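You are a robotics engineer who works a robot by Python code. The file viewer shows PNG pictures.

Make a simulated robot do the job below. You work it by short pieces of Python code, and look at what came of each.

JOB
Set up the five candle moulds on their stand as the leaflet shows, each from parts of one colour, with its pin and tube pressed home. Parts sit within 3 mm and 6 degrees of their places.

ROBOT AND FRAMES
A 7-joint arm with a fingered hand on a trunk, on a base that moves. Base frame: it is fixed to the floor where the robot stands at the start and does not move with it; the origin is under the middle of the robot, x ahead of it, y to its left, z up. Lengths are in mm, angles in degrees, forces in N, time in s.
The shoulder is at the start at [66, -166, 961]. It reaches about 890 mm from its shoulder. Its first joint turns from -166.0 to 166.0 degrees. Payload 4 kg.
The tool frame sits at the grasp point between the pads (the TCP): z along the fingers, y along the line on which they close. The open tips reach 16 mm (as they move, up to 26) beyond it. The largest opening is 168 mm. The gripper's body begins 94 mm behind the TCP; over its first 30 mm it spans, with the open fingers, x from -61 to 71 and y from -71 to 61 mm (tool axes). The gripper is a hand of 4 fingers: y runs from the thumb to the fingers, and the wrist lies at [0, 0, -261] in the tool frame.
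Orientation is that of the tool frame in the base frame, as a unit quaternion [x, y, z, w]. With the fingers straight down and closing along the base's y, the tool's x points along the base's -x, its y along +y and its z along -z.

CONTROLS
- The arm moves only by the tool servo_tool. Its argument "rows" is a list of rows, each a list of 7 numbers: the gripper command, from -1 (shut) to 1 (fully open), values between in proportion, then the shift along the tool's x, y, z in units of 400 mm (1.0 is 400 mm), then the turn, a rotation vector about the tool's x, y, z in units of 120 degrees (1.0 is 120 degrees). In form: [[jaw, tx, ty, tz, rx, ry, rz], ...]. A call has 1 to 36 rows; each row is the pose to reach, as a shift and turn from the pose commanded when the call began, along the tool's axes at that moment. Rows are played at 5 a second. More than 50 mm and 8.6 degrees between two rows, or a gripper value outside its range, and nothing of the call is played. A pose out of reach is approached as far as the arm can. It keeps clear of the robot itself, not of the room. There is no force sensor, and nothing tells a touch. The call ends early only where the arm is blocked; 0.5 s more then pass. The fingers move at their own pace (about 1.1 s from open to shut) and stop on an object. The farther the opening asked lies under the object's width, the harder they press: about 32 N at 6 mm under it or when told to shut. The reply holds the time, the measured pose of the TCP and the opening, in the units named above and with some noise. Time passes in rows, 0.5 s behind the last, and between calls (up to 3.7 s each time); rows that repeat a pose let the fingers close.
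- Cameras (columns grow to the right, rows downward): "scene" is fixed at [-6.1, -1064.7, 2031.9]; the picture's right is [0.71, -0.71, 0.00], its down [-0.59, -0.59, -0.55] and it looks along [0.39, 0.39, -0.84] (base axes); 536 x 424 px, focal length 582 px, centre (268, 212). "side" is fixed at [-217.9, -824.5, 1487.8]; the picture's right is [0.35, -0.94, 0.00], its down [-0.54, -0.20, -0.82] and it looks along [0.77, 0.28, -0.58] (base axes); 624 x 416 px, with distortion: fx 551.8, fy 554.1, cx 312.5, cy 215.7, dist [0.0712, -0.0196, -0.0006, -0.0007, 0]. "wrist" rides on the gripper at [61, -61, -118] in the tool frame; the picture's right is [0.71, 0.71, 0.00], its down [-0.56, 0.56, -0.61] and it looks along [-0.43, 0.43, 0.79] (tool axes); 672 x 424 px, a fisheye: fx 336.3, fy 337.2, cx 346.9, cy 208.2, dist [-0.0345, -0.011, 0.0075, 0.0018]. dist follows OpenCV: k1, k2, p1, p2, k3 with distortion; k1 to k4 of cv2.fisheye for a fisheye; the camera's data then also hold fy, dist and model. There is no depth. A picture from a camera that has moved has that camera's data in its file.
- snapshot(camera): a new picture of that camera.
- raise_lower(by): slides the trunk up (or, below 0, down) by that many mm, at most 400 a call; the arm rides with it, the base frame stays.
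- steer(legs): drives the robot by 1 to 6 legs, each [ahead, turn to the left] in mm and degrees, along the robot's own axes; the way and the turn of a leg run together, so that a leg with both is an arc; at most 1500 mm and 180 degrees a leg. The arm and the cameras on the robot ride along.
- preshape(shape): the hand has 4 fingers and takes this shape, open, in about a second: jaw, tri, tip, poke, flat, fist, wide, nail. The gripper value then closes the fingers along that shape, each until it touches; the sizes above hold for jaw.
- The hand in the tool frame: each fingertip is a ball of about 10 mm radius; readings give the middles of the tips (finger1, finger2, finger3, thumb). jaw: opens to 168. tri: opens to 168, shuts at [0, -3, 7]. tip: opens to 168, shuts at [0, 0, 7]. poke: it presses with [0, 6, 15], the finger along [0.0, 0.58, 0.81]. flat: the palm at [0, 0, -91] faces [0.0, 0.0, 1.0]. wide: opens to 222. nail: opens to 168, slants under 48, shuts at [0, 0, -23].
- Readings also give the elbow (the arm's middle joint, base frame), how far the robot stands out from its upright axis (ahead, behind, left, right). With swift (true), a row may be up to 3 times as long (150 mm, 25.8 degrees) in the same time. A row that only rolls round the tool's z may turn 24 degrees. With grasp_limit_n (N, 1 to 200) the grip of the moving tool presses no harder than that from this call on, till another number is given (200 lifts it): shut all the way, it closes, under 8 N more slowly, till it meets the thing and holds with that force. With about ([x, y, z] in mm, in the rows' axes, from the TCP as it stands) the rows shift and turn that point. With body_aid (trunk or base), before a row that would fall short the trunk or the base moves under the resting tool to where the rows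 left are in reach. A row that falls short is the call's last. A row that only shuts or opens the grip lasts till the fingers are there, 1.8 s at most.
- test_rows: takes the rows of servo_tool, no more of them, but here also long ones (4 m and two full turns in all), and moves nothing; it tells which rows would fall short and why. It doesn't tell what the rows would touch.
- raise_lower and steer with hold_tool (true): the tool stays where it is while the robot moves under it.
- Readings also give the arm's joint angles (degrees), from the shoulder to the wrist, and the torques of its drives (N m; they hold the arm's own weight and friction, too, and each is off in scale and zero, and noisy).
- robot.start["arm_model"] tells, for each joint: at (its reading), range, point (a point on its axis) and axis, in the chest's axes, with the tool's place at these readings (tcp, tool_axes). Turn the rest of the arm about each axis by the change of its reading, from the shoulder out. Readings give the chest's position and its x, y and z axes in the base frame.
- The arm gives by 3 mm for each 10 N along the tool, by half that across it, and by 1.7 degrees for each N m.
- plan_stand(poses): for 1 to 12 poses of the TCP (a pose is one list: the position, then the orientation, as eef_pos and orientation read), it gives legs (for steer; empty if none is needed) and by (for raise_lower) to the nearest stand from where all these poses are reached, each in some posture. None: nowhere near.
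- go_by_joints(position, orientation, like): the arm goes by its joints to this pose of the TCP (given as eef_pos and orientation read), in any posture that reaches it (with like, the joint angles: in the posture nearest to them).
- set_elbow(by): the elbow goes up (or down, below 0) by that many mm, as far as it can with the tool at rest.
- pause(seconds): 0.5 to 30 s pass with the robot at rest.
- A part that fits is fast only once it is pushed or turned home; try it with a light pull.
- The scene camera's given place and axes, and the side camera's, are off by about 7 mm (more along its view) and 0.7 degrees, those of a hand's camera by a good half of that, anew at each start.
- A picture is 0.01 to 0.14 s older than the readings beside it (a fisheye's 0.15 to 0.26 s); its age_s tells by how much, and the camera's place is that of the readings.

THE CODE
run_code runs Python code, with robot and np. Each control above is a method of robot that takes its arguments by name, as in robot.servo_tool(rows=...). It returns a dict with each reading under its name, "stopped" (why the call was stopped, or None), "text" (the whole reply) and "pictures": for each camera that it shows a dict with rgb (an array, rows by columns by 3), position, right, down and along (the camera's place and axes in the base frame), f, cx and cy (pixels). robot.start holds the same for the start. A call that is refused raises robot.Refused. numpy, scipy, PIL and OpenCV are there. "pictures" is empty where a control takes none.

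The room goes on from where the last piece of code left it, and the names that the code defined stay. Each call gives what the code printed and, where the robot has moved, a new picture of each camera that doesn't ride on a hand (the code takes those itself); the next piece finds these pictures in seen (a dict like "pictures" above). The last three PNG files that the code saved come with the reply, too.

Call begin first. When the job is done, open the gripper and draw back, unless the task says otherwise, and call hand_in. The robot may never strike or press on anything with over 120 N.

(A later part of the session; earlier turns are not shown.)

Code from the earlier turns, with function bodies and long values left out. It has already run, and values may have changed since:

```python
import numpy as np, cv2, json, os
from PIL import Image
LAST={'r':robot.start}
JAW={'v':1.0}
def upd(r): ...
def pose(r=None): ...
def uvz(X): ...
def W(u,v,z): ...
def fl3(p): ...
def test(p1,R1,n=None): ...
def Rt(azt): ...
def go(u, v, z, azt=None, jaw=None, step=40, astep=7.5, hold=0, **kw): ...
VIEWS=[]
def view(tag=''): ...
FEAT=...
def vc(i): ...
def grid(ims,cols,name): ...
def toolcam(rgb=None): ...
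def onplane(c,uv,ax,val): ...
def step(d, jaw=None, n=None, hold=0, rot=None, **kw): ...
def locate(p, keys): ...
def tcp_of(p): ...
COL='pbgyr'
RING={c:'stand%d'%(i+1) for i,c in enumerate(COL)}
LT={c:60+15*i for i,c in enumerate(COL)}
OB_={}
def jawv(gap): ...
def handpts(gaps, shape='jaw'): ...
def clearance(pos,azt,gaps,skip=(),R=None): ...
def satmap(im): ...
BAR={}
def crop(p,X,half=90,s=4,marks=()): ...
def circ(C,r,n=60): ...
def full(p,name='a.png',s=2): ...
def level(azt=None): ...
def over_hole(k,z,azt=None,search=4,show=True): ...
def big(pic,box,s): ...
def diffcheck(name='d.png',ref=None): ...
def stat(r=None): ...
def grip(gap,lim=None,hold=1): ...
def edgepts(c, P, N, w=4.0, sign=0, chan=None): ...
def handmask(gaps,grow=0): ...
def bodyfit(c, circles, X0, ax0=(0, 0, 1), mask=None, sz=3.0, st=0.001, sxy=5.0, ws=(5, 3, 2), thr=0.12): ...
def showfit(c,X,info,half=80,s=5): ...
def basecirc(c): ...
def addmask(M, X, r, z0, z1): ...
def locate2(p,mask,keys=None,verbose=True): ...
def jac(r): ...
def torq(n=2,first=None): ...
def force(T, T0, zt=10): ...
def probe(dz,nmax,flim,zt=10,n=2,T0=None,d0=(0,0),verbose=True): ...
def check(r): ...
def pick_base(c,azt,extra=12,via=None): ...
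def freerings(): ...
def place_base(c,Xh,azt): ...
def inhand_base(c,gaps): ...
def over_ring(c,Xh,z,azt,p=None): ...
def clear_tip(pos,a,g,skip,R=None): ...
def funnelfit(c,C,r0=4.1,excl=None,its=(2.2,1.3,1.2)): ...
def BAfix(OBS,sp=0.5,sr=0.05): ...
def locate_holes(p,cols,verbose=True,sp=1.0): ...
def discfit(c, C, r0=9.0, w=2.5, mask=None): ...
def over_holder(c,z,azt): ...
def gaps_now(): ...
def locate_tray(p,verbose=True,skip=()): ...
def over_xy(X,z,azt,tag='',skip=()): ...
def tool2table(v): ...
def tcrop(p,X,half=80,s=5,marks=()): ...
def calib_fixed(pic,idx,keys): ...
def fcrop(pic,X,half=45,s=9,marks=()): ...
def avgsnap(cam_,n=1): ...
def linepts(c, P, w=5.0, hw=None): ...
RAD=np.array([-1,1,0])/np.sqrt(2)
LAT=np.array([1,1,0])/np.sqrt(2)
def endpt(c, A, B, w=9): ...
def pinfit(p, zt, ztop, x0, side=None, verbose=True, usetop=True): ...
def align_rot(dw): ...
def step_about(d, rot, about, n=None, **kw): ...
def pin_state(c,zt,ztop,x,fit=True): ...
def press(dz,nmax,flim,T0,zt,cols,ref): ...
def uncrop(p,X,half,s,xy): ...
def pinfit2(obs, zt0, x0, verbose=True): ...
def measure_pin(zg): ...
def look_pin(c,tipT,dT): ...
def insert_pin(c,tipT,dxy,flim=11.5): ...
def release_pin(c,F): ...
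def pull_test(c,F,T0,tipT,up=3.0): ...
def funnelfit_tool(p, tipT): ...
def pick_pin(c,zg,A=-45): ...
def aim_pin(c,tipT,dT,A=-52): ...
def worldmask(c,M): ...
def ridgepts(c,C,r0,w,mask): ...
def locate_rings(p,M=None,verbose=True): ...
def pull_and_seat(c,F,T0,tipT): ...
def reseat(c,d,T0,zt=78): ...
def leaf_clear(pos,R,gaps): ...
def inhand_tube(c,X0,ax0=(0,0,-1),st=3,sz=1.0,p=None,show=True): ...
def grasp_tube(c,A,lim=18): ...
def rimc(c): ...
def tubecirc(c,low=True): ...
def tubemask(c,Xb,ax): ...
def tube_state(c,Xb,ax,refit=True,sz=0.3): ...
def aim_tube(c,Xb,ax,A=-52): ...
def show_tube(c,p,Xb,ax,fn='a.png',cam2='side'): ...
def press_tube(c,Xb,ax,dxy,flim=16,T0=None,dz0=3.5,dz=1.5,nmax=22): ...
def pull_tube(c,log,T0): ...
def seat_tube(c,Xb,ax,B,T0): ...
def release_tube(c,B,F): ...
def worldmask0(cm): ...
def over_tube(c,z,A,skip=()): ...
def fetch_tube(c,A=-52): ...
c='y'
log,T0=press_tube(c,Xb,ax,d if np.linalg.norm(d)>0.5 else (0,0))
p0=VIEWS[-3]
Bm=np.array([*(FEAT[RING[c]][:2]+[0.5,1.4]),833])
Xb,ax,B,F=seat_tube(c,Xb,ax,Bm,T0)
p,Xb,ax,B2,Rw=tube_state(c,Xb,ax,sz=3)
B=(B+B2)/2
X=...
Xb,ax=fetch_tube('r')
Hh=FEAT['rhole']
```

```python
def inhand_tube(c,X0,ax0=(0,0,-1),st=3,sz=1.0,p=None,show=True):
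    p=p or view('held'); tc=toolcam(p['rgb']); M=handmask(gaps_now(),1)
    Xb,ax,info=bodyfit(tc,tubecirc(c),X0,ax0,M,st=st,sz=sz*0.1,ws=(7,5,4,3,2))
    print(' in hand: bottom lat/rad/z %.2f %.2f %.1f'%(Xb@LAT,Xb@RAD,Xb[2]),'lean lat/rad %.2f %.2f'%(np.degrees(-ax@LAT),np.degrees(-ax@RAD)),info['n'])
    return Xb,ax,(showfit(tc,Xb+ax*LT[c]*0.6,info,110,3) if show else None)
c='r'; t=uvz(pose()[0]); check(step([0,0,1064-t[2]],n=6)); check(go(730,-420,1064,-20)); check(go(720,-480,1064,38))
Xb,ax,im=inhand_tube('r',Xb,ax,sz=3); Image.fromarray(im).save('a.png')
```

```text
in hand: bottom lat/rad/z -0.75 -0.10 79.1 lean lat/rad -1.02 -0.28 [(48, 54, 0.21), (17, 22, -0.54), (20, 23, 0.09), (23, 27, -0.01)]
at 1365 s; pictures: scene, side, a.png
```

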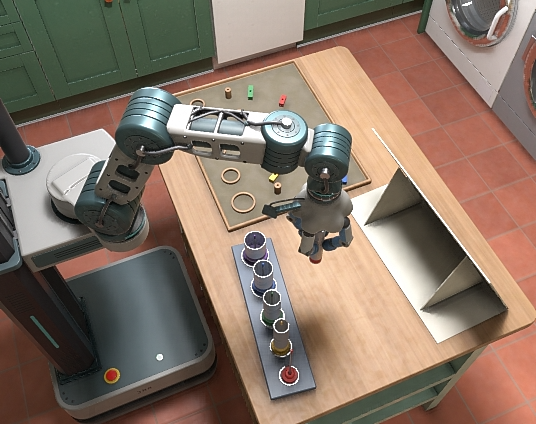

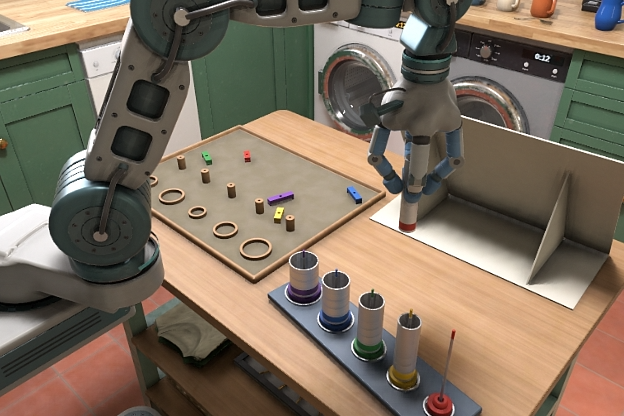

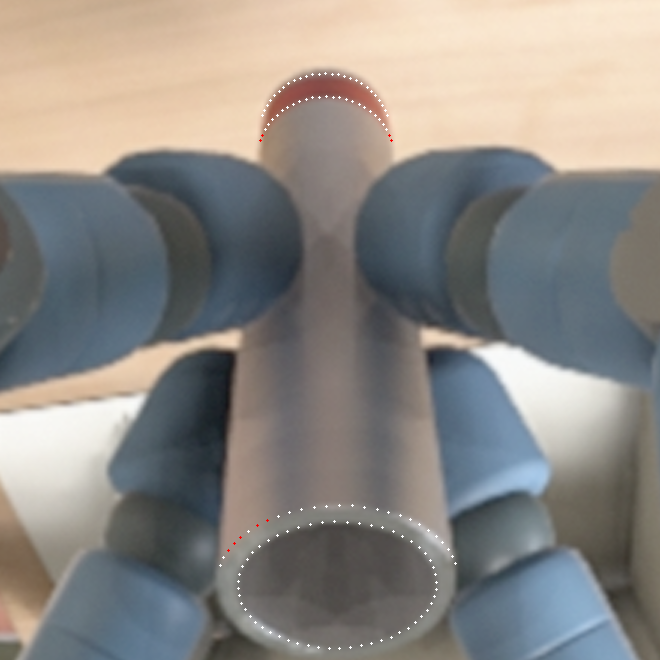

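```python
Hh=FEAT['rhole']
print(test(W(Hh[0],Hh[1],1064),Rt(38))['text'])
print(test(W(Hh[0]+40,Hh[1],1064),Rt(38))['text'])
print(LAST['r']['joint angles'] if 'joint angles' in LAST['r'] else LAST['r'].keys())
```

```text
every row is in reach
fingertips at the last pose, as now bent (base frame): [[301.0, -799.0, 1058.0], [324.0, -812.0, 1058.0], [311.0, -835.0, 1059.0], [288.0, -822.0, 1058.0]]
every row is in reach
fingertips at the last pose, as now bent (base frame): [[338.0, -814.0, 1058.0], [361.0, -828.0, 1058.0], [348.0, -851.0, 1059.0], [324.0, -838.0, 1058.0]]
[69.1, -35.6, 20.4, 77.3, -0.8, 82.1, -70.5]
at 1365 s; pictures: scene, side
```

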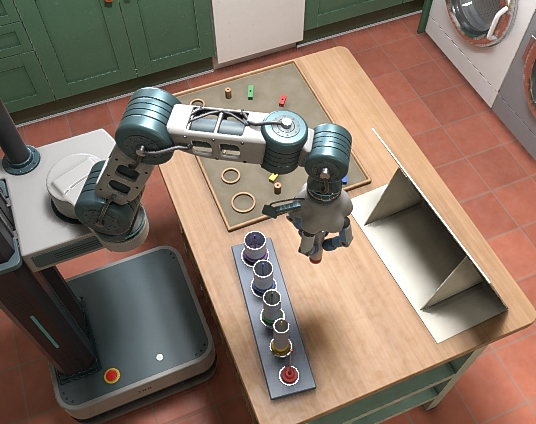

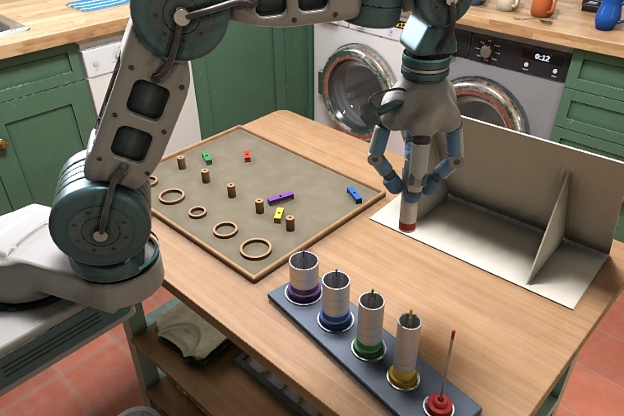

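```python
check(go(Hh[0],Hh[1],1064,38)); top=970.5
for zb in (top+7,930,865,843):
    p,Xb,ax,B,Rw=tube_state(c,Xb,ax); d=np.array([Hh[0],Hh[1],zb])-B; rot=align_rot(-Rw@ax)
    if np.hypot(*d[:2])>7: raise RuntimeError('off')
    check(step_about(d,rot,Xb,n=max(3,int(abs(d[2])/14))))
p,Xb,ax,B,Rw=tube_state(c,Xb,ax); show_tube(c,p,Xb,ax)
```

```text
in hand: bottom lat/rad/z -0.67 0.13 79.1 lean lat/rad -0.90 -0.19 [(48, 54, 0.22), (14, 21, -0.58), (21, 24, 0.01), (23, 26, 0.14)]
  locate {'1': 22, '2': 14, '3': 20, '4': 35, '5': 54} mad 0.20 dp [0.21 0.33 0.06]
 bottom - hole [0.95 0.51] z 984.1 lean [0.07 0.8 ]
 in hand: bottom lat/rad/z -0.08 0.07 79.1 lean lat/rad -0.28 -0.19 [(47, 54, 0.17), (18, 25, -0.63), (21, 24, -0.03), (24, 26, 0.09)]
  locate {'1': 17, '2': 0, '3': 14, '4': 30, '5': 52} mad 0.19 dp [ 0.1   0.15 -0.31]
 bottom - hole [0.02 0.55] z 978.2 lean [ 0.19 -0.56]
 in hand: bottom lat/rad/z 0.09 0.28 79.1 lean lat/rad -0.09 0.01 [(42, 49, 0.28), (18, 22, -0.47), (21, 24, -0.03), (24, 26, 0.09)]
  locate {'1': 22, '2': 25, '3': 26, '4': 45, '5': 51} mad 0.17 dp [1.13 0.26 0.58]
 bottom - hole [-0.2  0.5] z 929.5 lean [-0.29 -0.28]
 in hand: bottom lat/rad/z 0.10 0.66 79.1 lean lat/rad -0.07 0.24 [(36, 50, 0.35), (18, 22, -0.21), (20, 22, -0.49), (27, 27, 0.3)]
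  locate {'1': 13, '2': 9, '3': 0, '4': 26, '5': 51} mad 0.12 dp [ 0.02  0.25 -0.87]
 bottom - hole [-0.17 -1.54] z 865.6 lean [-0.33  0.11]
 in hand: bottom lat/rad/z 0.19 0.67 79.1 lean lat/rad -0.01 0.22 [(38, 52, 0.33), (15, 19, -0.46), (20, 24, -0.47), (22, 24, 0.44)]
  locate {'1': 13, '2': 10, '3': 0, '4': 26, '5': 50} mad 0.12 dp [ 0.53 -0.25 -0.74]
 bottom - hole [0.48 0.56] z 843.2 lean [ 0.22 -0.09]
at 1374 s; pictures: scene, side, a.png
```

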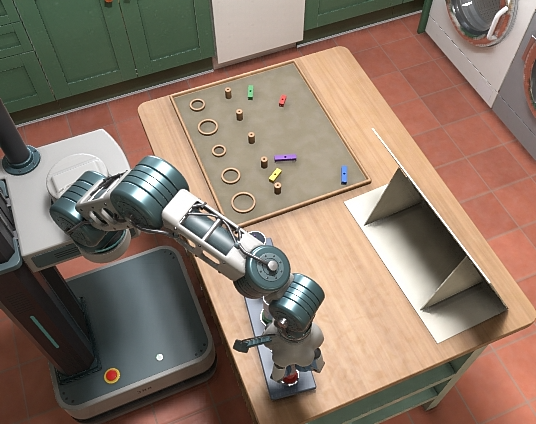

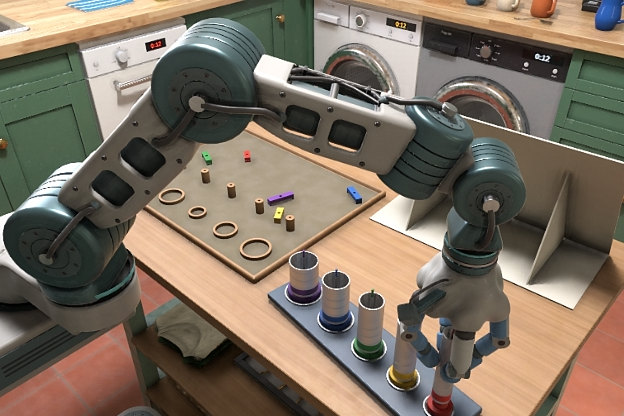

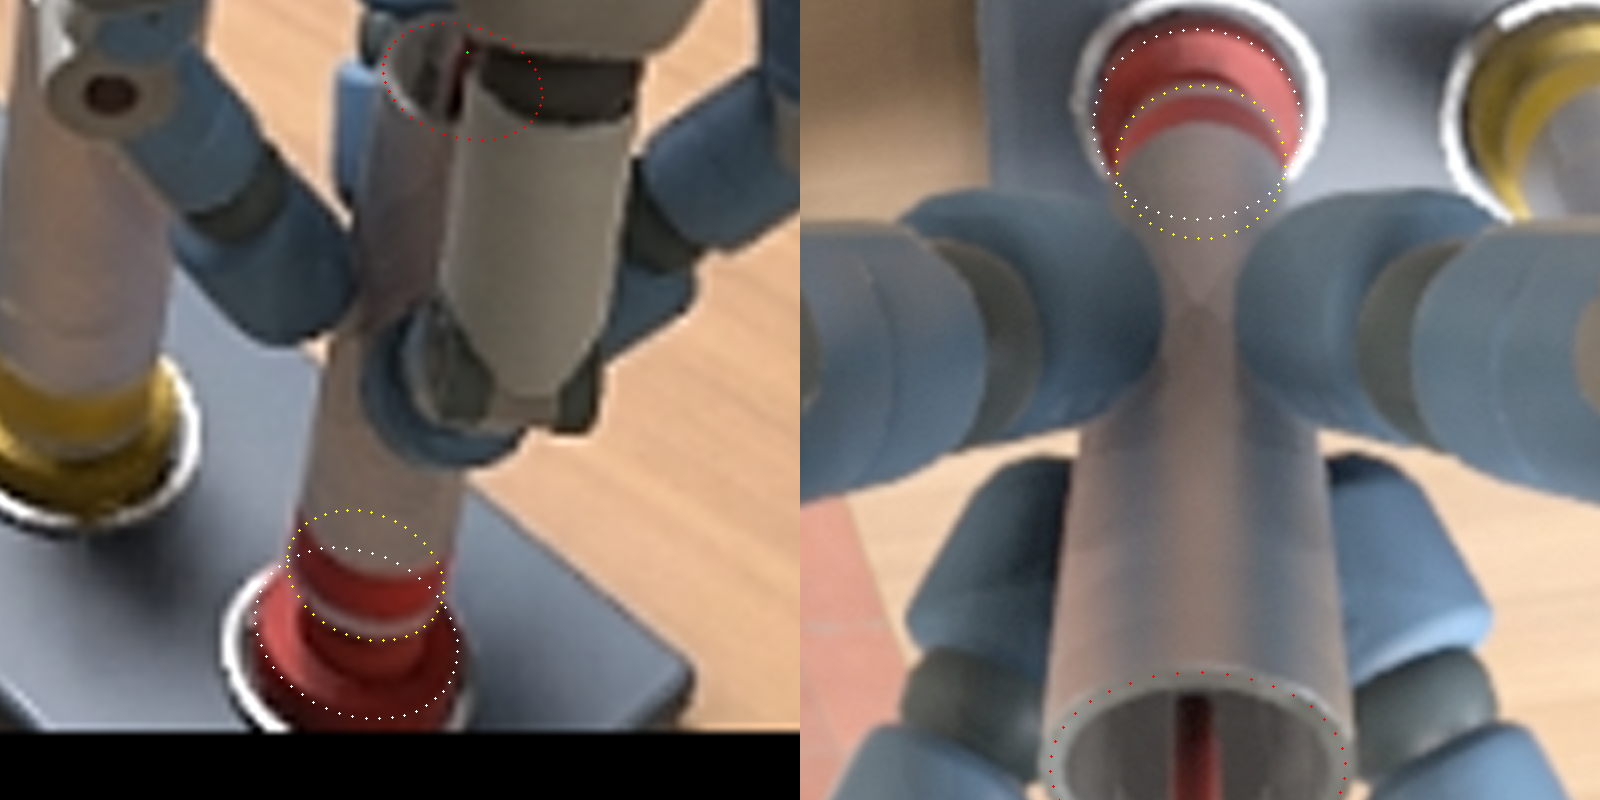

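```python
def pull_tube(c,log,T0):
    p,B,F,Xb,ax=log[-1]; step([0,0,0.48*F[2]]); res=[]
    for dz in (0,2.4,2.4):
        if dz: step([0,0,dz])
        p,Xb,ax,B,Rw=tube_state(c,Xb,ax,sz=3); res.append(p); print('   F',force(torq(1),T0,Xb[2]))
    grid([tcrop(x,Xb+ax*LT[c]*0.75,140,2) for x in res],3,'c.png'); return Xb,ax,B
d=(FEAT[c+'hole']-B)[:2]
log,T0=press_tube(c,Xb,ax,d*0.7)
if log[-1][1][2]<829.8 and log[-1][2][2]>15: Xb,ax,B=pull_tube(c,log,T0)
```

```text
tcp 916.9 bottom z 841.8 inhand z 75.1 off [-1.2   0.75] lean [-1.17 -0.26] F [-0.13 -0.04  0.03] 
  tcp 915.1 bottom z 840.1 inhand z 75.0 off [-1.3   0.48] lean [-1.21 -0.18] F [-0.02 -0.05 -0.01] 
  tcp 913.6 bottom z 838.6 inhand z 75.0 off [-1.37  0.31] lean [-1.09 -0.2 ] F [ 0.03 -0.   -0.27] 
  tcp 912.6 bottom z 837.8 inhand z 74.9 off [-1.43  0.27] lean [-0.68  0.3 ] F [ 0.04 -0.08  0.23] 
  tcp 910.7 bottom z 835.9 inhand z 74.9 off [-1.54  0.07] lean [-0.69  0.4 ] F [ 0.03  0.06 -0.25] 
  tcp 910.1 bottom z 835.2 inhand z 74.9 off [-2.26  0.25] lean [-0.86  0.49] F [ 0.12  0.02 -0.3 ] 
  tcp 908.9 bottom z 834.1 inhand z 74.9 off [-2.57 -0.12] lean [-0.78  0.53] F [-0.    0.02 -0.17] 
  tcp 907.2 bottom z 832.6 inhand z 74.6 off [-1.78  0.12] lean [-1.26  0.24] F [-0.04  0.03  2.15] 
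  tcp 907.2 bottom z 832.6 inhand z 74.6 off [-1.89 -0.18] lean [-1.17  0.26] F [-0.11 -0.04  5.03] 
  tcp 907.1 bottom z 832.5 inhand z 74.5 off [-1.84 -0.23] lean [-1.19  0.31] F [-0.14  0.13  6.56] 
  tcp 906.6 bottom z 832.3 inhand z 74.3 off [-1.64 -0.22] lean [-0.98  0.2 ] F [-0.38  0.41 10.58] 
  tcp 906.9 bottom z 832.8 inhand z 74.2 off [-1.64 -0.21] lean [-1.05  0.26] F [-0.41  0.   12.54] 
  tcp 907.2 bottom z 833.1 inhand z 74.1 off [-1.5  -0.31] lean [-0.98  0.33] F [-0.74  0.09 14.58] 
  tcp 905.9 bottom z 832.2 inhand z 73.7 off [-1.2  -0.37] lean [-0.76  0.26] F [-0.64  0.5  17.88]
at 1394 s; pictures: scene, side
```

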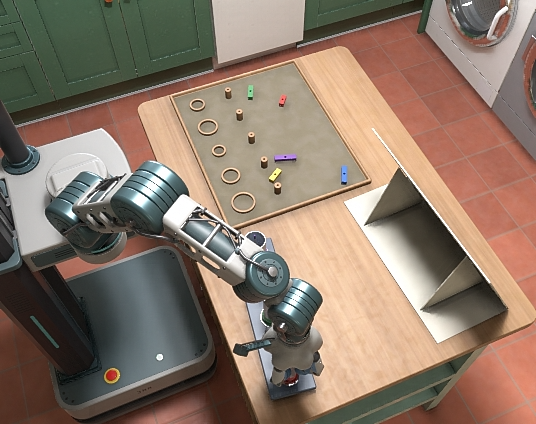

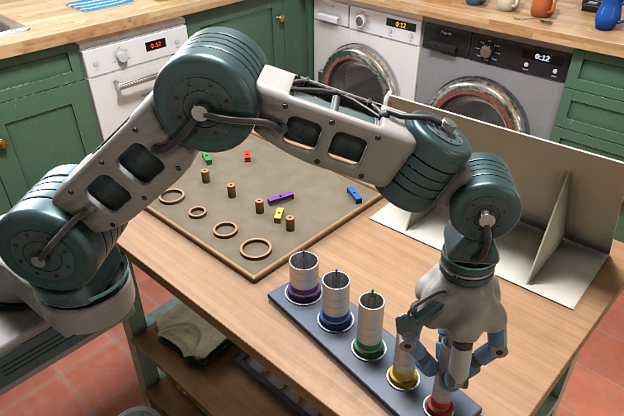

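```python
Xs=Xb.copy(); Xs[2]=78.0
p,Xs,axs,B,Rw=tube_state(c,Xs,ax,sz=0.05); show_tube(c,p,Xs,axs)
F=log[-1][2]; step([0,0,0.48*F[2]]); res=[]; Xs[2]=79.0
for dz in (0,2.4,2.4):
    if dz: step([0,0,dz])
    p,Xs,axs,B,Rw=tube_state(c,Xs,axs,sz=0.05); res.append(p); print('   F',force(torq(1),T0,Xs[2]))
grid([tcrop(x,Xs+axs*LT[c]*0.8,150,2) for x in res],3,'c.png')
```

```text
in hand: bottom lat/rad/z 0.47 0.59 78.0 lean lat/rad -0.02 -0.27 [(42, 51, 0.36), (16, 20, -0.36), (26, 27, -0.47), (24, 26, 0.42)]
  locate {'1': 0, '2': 10, '3': 0, '4': 16, '5': 51} mad 0.12 dp [ 0.32 -0.27 -0.91]
 bottom - hole [ 0.38 -0.5 ] z 828.0 lean [0.38 0.05]
 in hand: bottom lat/rad/z -0.24 1.01 79.0 lean lat/rad -0.55 -0.02 [(38, 52, 0.37), (18, 23, -0.41), (25, 27, -0.44), (21, 26, 0.39)]
  locate {'1': 0, '2': 11, '3': 9, '4': 16, '5': 46} mad 0.09 dp [ 0.37 -0.9  -1.15]
 bottom - hole [ 0.51 -0.54] z 827.9 lean [0.34 0.29]
   F [ 0.22 -0.02  1.83]
 in hand: bottom lat/rad/z -0.14 0.16 79.0 lean lat/rad -0.49 -0.62 [(41, 51, 0.37), (16, 23, -0.36), (22, 26, -0.53), (20, 25, 0.46)]
  locate {'1': 0, '2': 0, '3': 0, '4': 16, '5': 50} mad 0.19 dp [ 0.12  0.22 -0.13]
 bottom - hole [-0.55 -0.18] z 829.6 lean [1.13 0.29]
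   F [ 0.14  0.19 -0.65]
 in hand: bottom lat/rad/z -0.75 -0.56 79.0 lean lat/rad -1.00 -1.21 [(37, 49, 0.44), (17, 21, -0.44), (23, 26, -0.47), (21, 25, 0.43)]
  locate {'1': 11, '2': 13, '3': 0, '4': 34, '5': 50} mad 0.16 dp [ 0.97  0.56 -0.95]
 bottom - hole [-1.16 -0.99] z 831.7 lean [1.77 0.68]
   F [ 0.02  0.03 -0.65]
at 1398 s; pictures: scene, side, a.png, c.png
```

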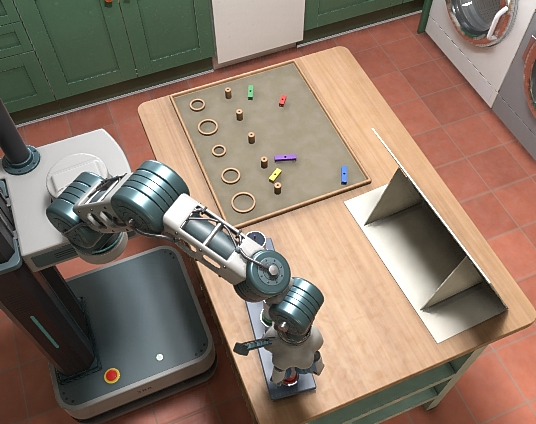

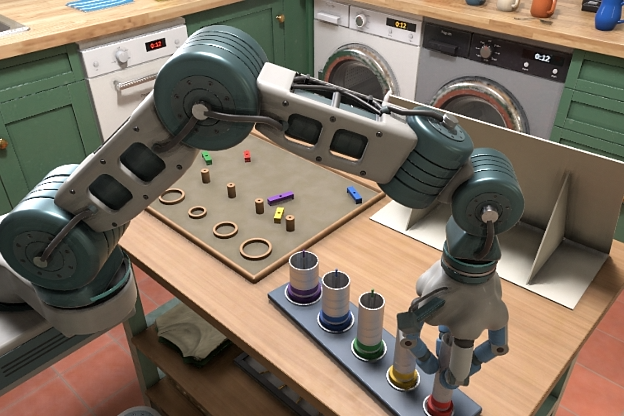

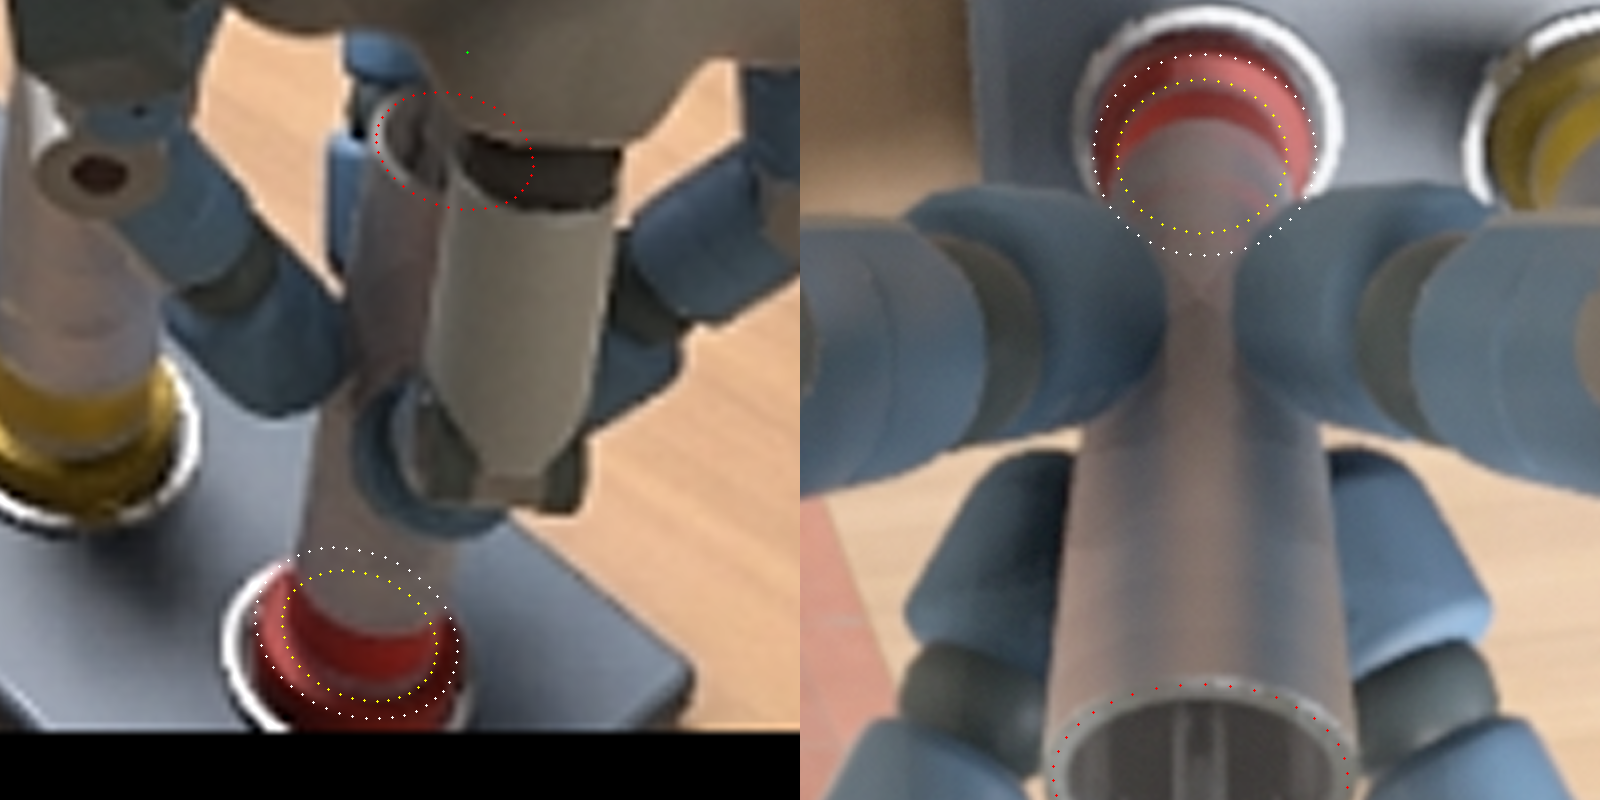

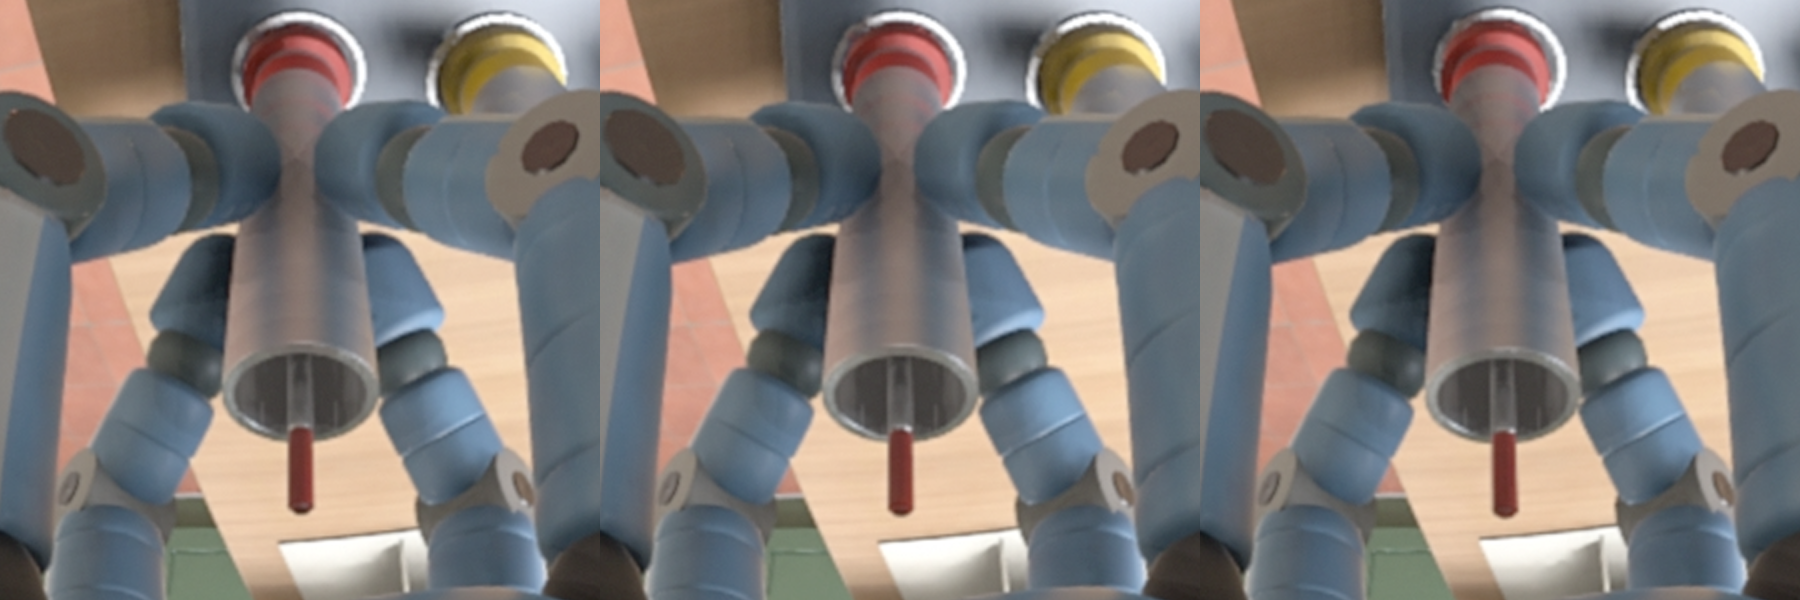

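```python
T=FEAT['stand5']
p,Xs,axs,B,Rw=tube_state(c,Xs,axs,sz=0.05)
check(step_about([*(T-B)[:2],0.5],align_rot(-Rw@axs),Xs,n=2))
p,Xs,axs,B,Rw=tube_state(c,Xs,axs,sz=0.05); print('off ring',(B-T)[:2])
d=(T-B)[:2]*0.7; step([d[0],d[1],-0.5]); tot,F,_=probe(1.2,9,2.5,zt=79,T0=T0,verbose=False); print('down',tot,F)
p,Xs,axs,B,Rw=tube_state(c,Xs,axs,sz=0.05); print('off ring',(B-T)[:2]); show_tube(c,p,Xs,axs)
```

```text
in hand: bottom lat/rad/z -1.03 -0.28 79.0 lean lat/rad -1.31 -0.90 [(41, 50, 0.23), (14, 22, -0.65), (23, 26, -0.37), (20, 25, 0.39)]
  locate {'1': 11, '2': 13, '3': 0, '4': 36, '5': 51} mad 0.16 dp [ 0.99  0.66 -1.07]
 bottom - hole [-0.9  -1.19] z 831.5 lean [1.5  1.01]
 in hand: bottom lat/rad/z -1.09 -0.29 79.0 lean lat/rad -1.35 -0.90 [(41, 50, 0.26), (15, 24, -0.65), (23, 26, -0.46), (22, 25, 0.47)]
  locate {'1': 12, '2': 9, '3': 0, '4': 15, '5': 51} mad 0.07 dp [ 0.23  0.01 -0.84]
 bottom - hole [-0.78  0.46] z 831.8 lean [ 0.28 -0.05]
off ring [-0.29  0.09]
down 4.8 [0.26 0.05 2.55]
 in hand: bottom lat/rad/z -1.15 0.23 79.0 lean lat/rad -1.37 -0.62 [(44, 50, 0.33), (13, 24, -0.56), (25, 26, -0.49), (20, 25, 0.48)]
  locate {'1': 13, '2': 9, '3': 0, '4': 14, '5': 45} mad 0.14 dp [-0.15 -0.33 -0.74]
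 bottom - hole [-0.95  0.36] z 828.2 lean [-0.03  0.1 ]
off ring [-0.46 -0.  ]
at 1404 s; pictures: scene, side, a.png
```

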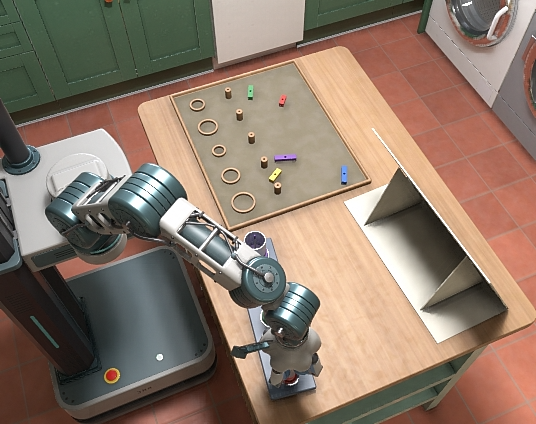

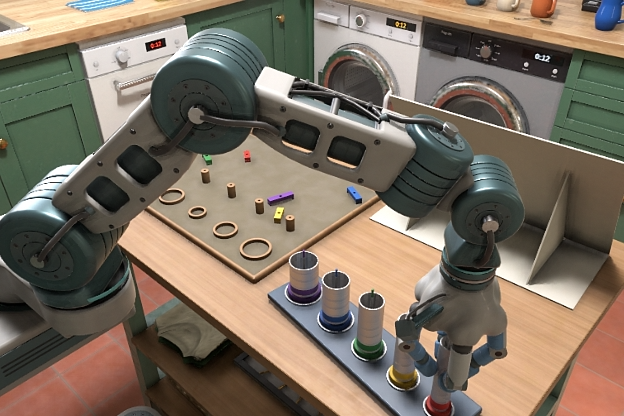

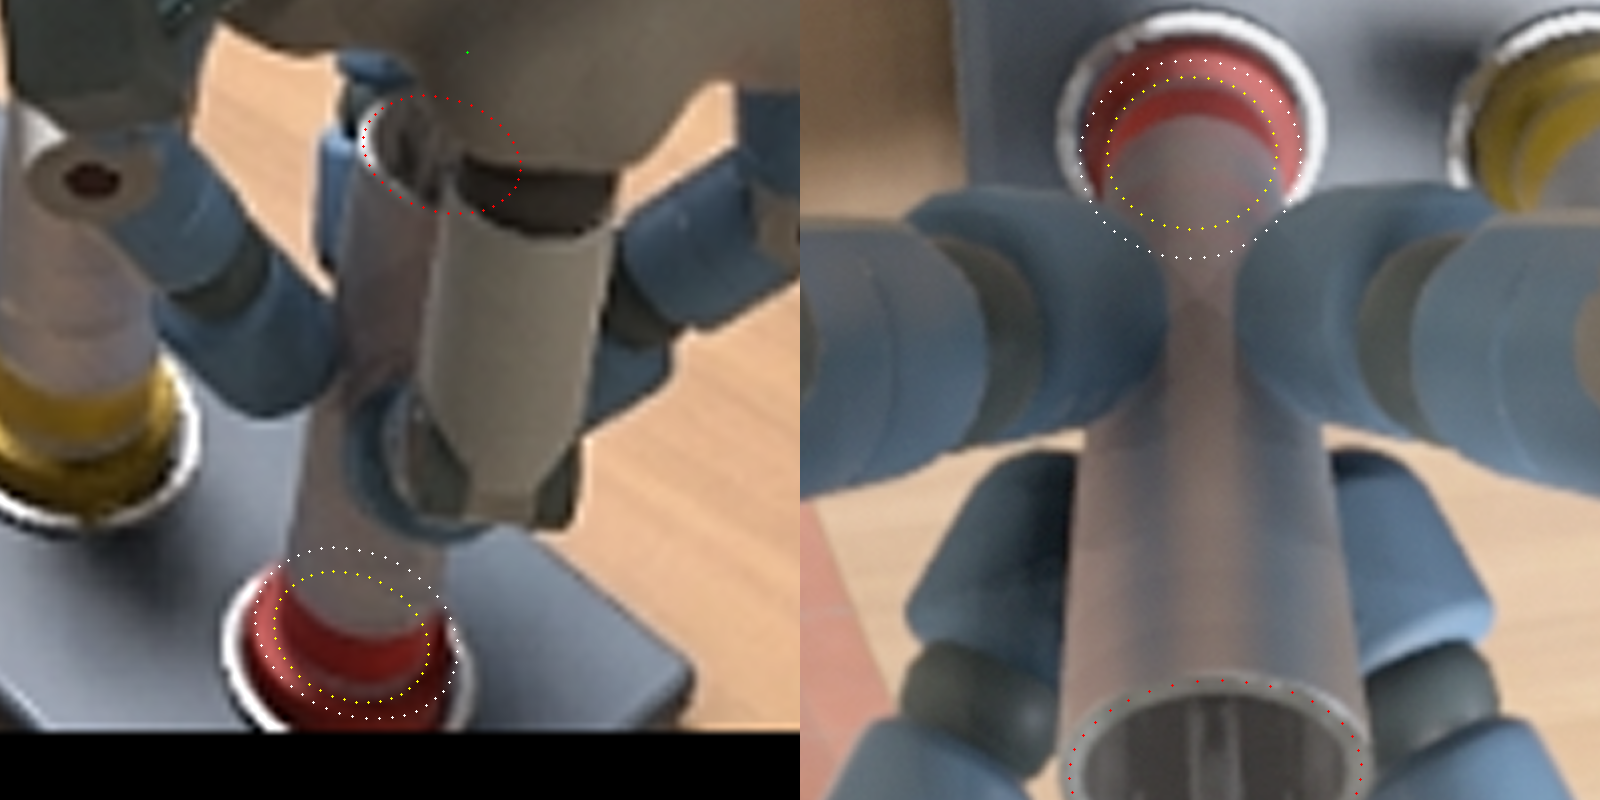

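```python
X,a=release_tube(c,B,F); FEAT['rhole'][:2]=X[:2]
t=uvz(pose()[0]); check(step([0,0,1030-t[2]],n=3)); check(go(720,-480,1030,0)); check(go(800,-120,1010,-45,jaw=1.0))
print(BAR,{c:FEAT[c+'bar'] for c in COL})
check(go(810,-110,920,-45)); p=view('bars'); full(p)
```

```text
z 908.1 gap 22.6 tips [[20.0, -0.1, 6.2], [0.7, 20.1, 6.5], [-20.1, 0.3, 6.6], [-0.4, -19.3, 5.8]] tq [-14.49, -6.04, 0.2, 0.1] 
  z 906.9 gap 42.9 tips [[30.1, -0.4, 5.7], [0.3, 29.9, 6.2], [-30.9, -0.1, 5.9], [-0.4, -29.4, 7.4]] tq [-15.56, -6.77, 0.0, 0.07] 
  locate {'1': 17, '2': 14, '3': 22, '4': 31, '5': 49} mad 0.16 dp [ 0.68 -0.04 -1.49]
placed [ -0.57  -0.01 827.18] lean [0.37 0.13] [(50, 52, 0.01), (23, 24, 0.07), (26, 27, -0.05), (17, 19, 0.06)]
{'p': np.float64(161.86045047775397), 'b': np.float64(60.26854641661665), 'g': np.float64(64.85410103854257), 'y': np.float64(35.2026756666541), 'r': np.float64(52.40658068257734)} {'p': array([825.16, -89.68, 819.4 ]), 'b': array([ 945.4 , -200.36,  819.25]), 'g': array([828.69, 173.84, 819.53]), 'y': array([ 777.45, -133.3 ,  819.55]), 'r': array([901.87, 107.51, 819.46])}
at 1416 s; pictures: scene, side, b.png, a.png
```

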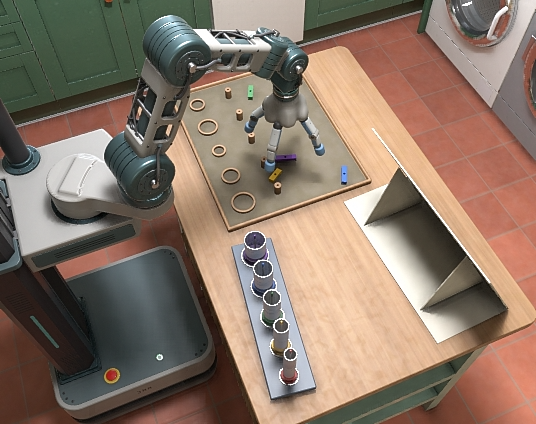

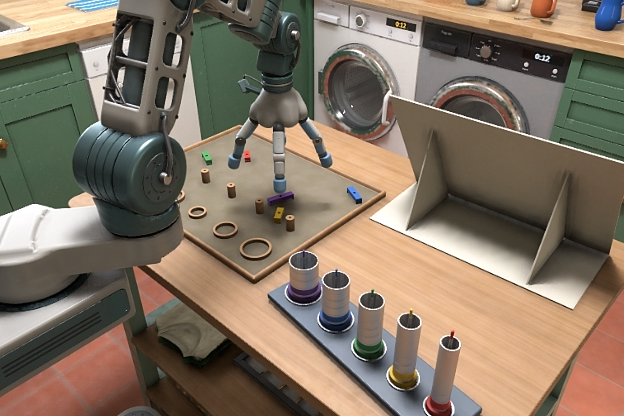

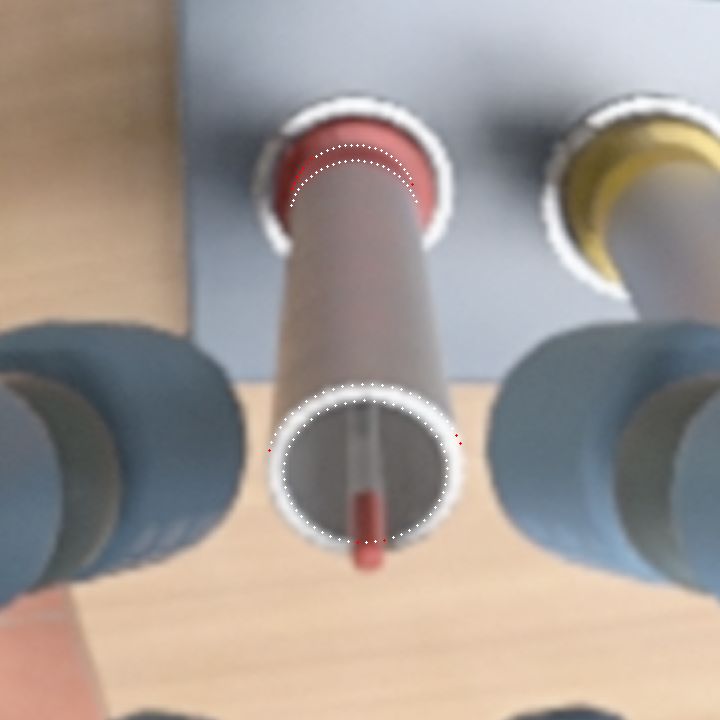

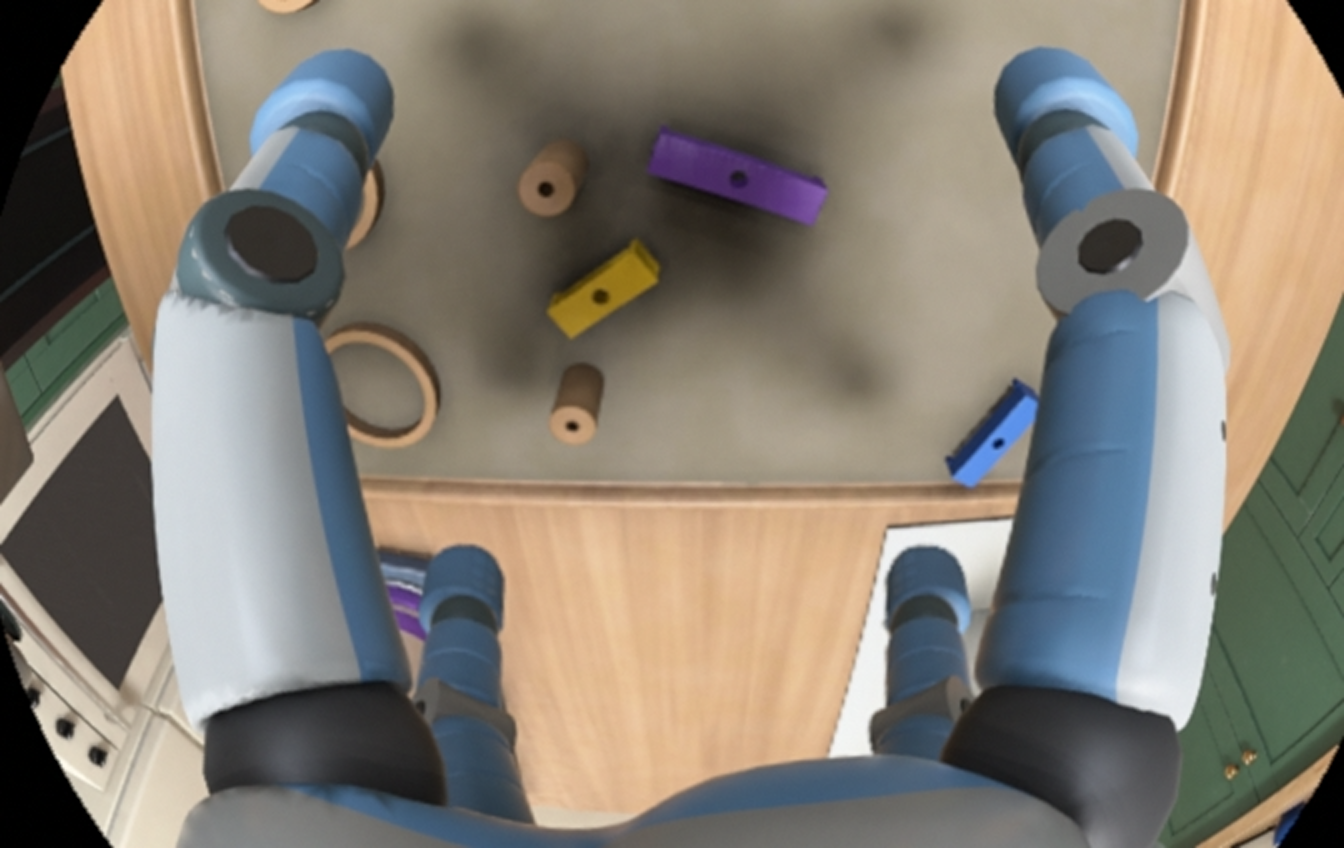

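```python
for k in [k for k in OB_ if k.endswith('base') and OB_[k][1]>-260]: print('stale',k,OB_[k])
AZB={'p':BAR['p']-90,'b':BAR['b']-90,'g':BAR['g']-90,'y':BAR['y']-90,'r':BAR['r']-90}
for c in COL:
    X=FEAT[c+'bar']; sk=[c+'bar%d'%i for i in range(7)]
    print(c,round(AZB[c]),clearance([X[0],X[1],824],AZB[c],(None,26),sk),clear_tip([X[0],X[1],824],AZB[c],14,sk),round(leaf_clear([X[0],X[1],824],Rt(AZB[c]),(None,26))))
    Hh=FEAT[c+'hole']; print('    stand',clearance([Hh[0],Hh[1],828.4+LT[c]+17.3],82.1,(None,24),[c+'tubeS',c+'pinS']),clear_tip([Hh[0],Hh[1],828.4+LT[c]+17.3],82.1,14,[c+'tubeS',c+'pinS']))
r=upd(robot.preshape(shape='tip')); JAW['v']=1.0; stat()
X=FEAT['pbar']; check(go(X[0],X[1],920,AZB['p'],jaw=jawv(28))); check(step([0,0,-60],n=3)); stat()
p=view('bar'); locate_tray(p,skip=['pbar']); full(p)
Image.fromarray(crop(p,X,75,6)).save('b.png')
```

```text
p 72 (9.6, 'ybar6') (12.4, 'ybar6') 162
    stand (18.5, 'btubeS') (21.8, 'btubeS')
b -30 (12.0, 'rimF25') (-8.5, 'rimF20') 17
    stand (17.7, 'gtubeS') (21.1, 'gtubeS')
g -25 (8.4, 'rholder') (-1.3, 'rimL44') 404
    stand (12.2, 'ypinS') (14.9, 'ypinS')
y -55 (-2.5, 'yholder') (-8.5, 'wp28') 162
    stand (8.8, 'rpinS') (11.9, 'rpinS')
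r -38 (14.4, 'rimF74') (14.4, 'rimF74') 325
    stand (26.1, 'ypinS') (29.7, 'ypinS')
  z 920.0 gap 167.3 tips [[120.0, 0.0, -8.9], [0.1, 94.1, 7.0], [-122.1, 0.4, -10.3], [-0.1, -93.0, 7.5]] tq [-11.98, -6.01, 0.0, 0.11] 
  z 858.6 gap 28.1 tips [[124.2, -0.2, -12.7], [0.9, 23.4, 6.9], [-124.5, -0.6, -12.9], [-0.4, -24.0, 6.7]] tq [-14.29, -5.71, 0.1, 0.01] 
  tray ['ybar', 'yhol'] dp [ 0.33 -0.02 -0.24] max res px 0.2
at 1422 s; pictures: scene, side, a.png, b.png
```

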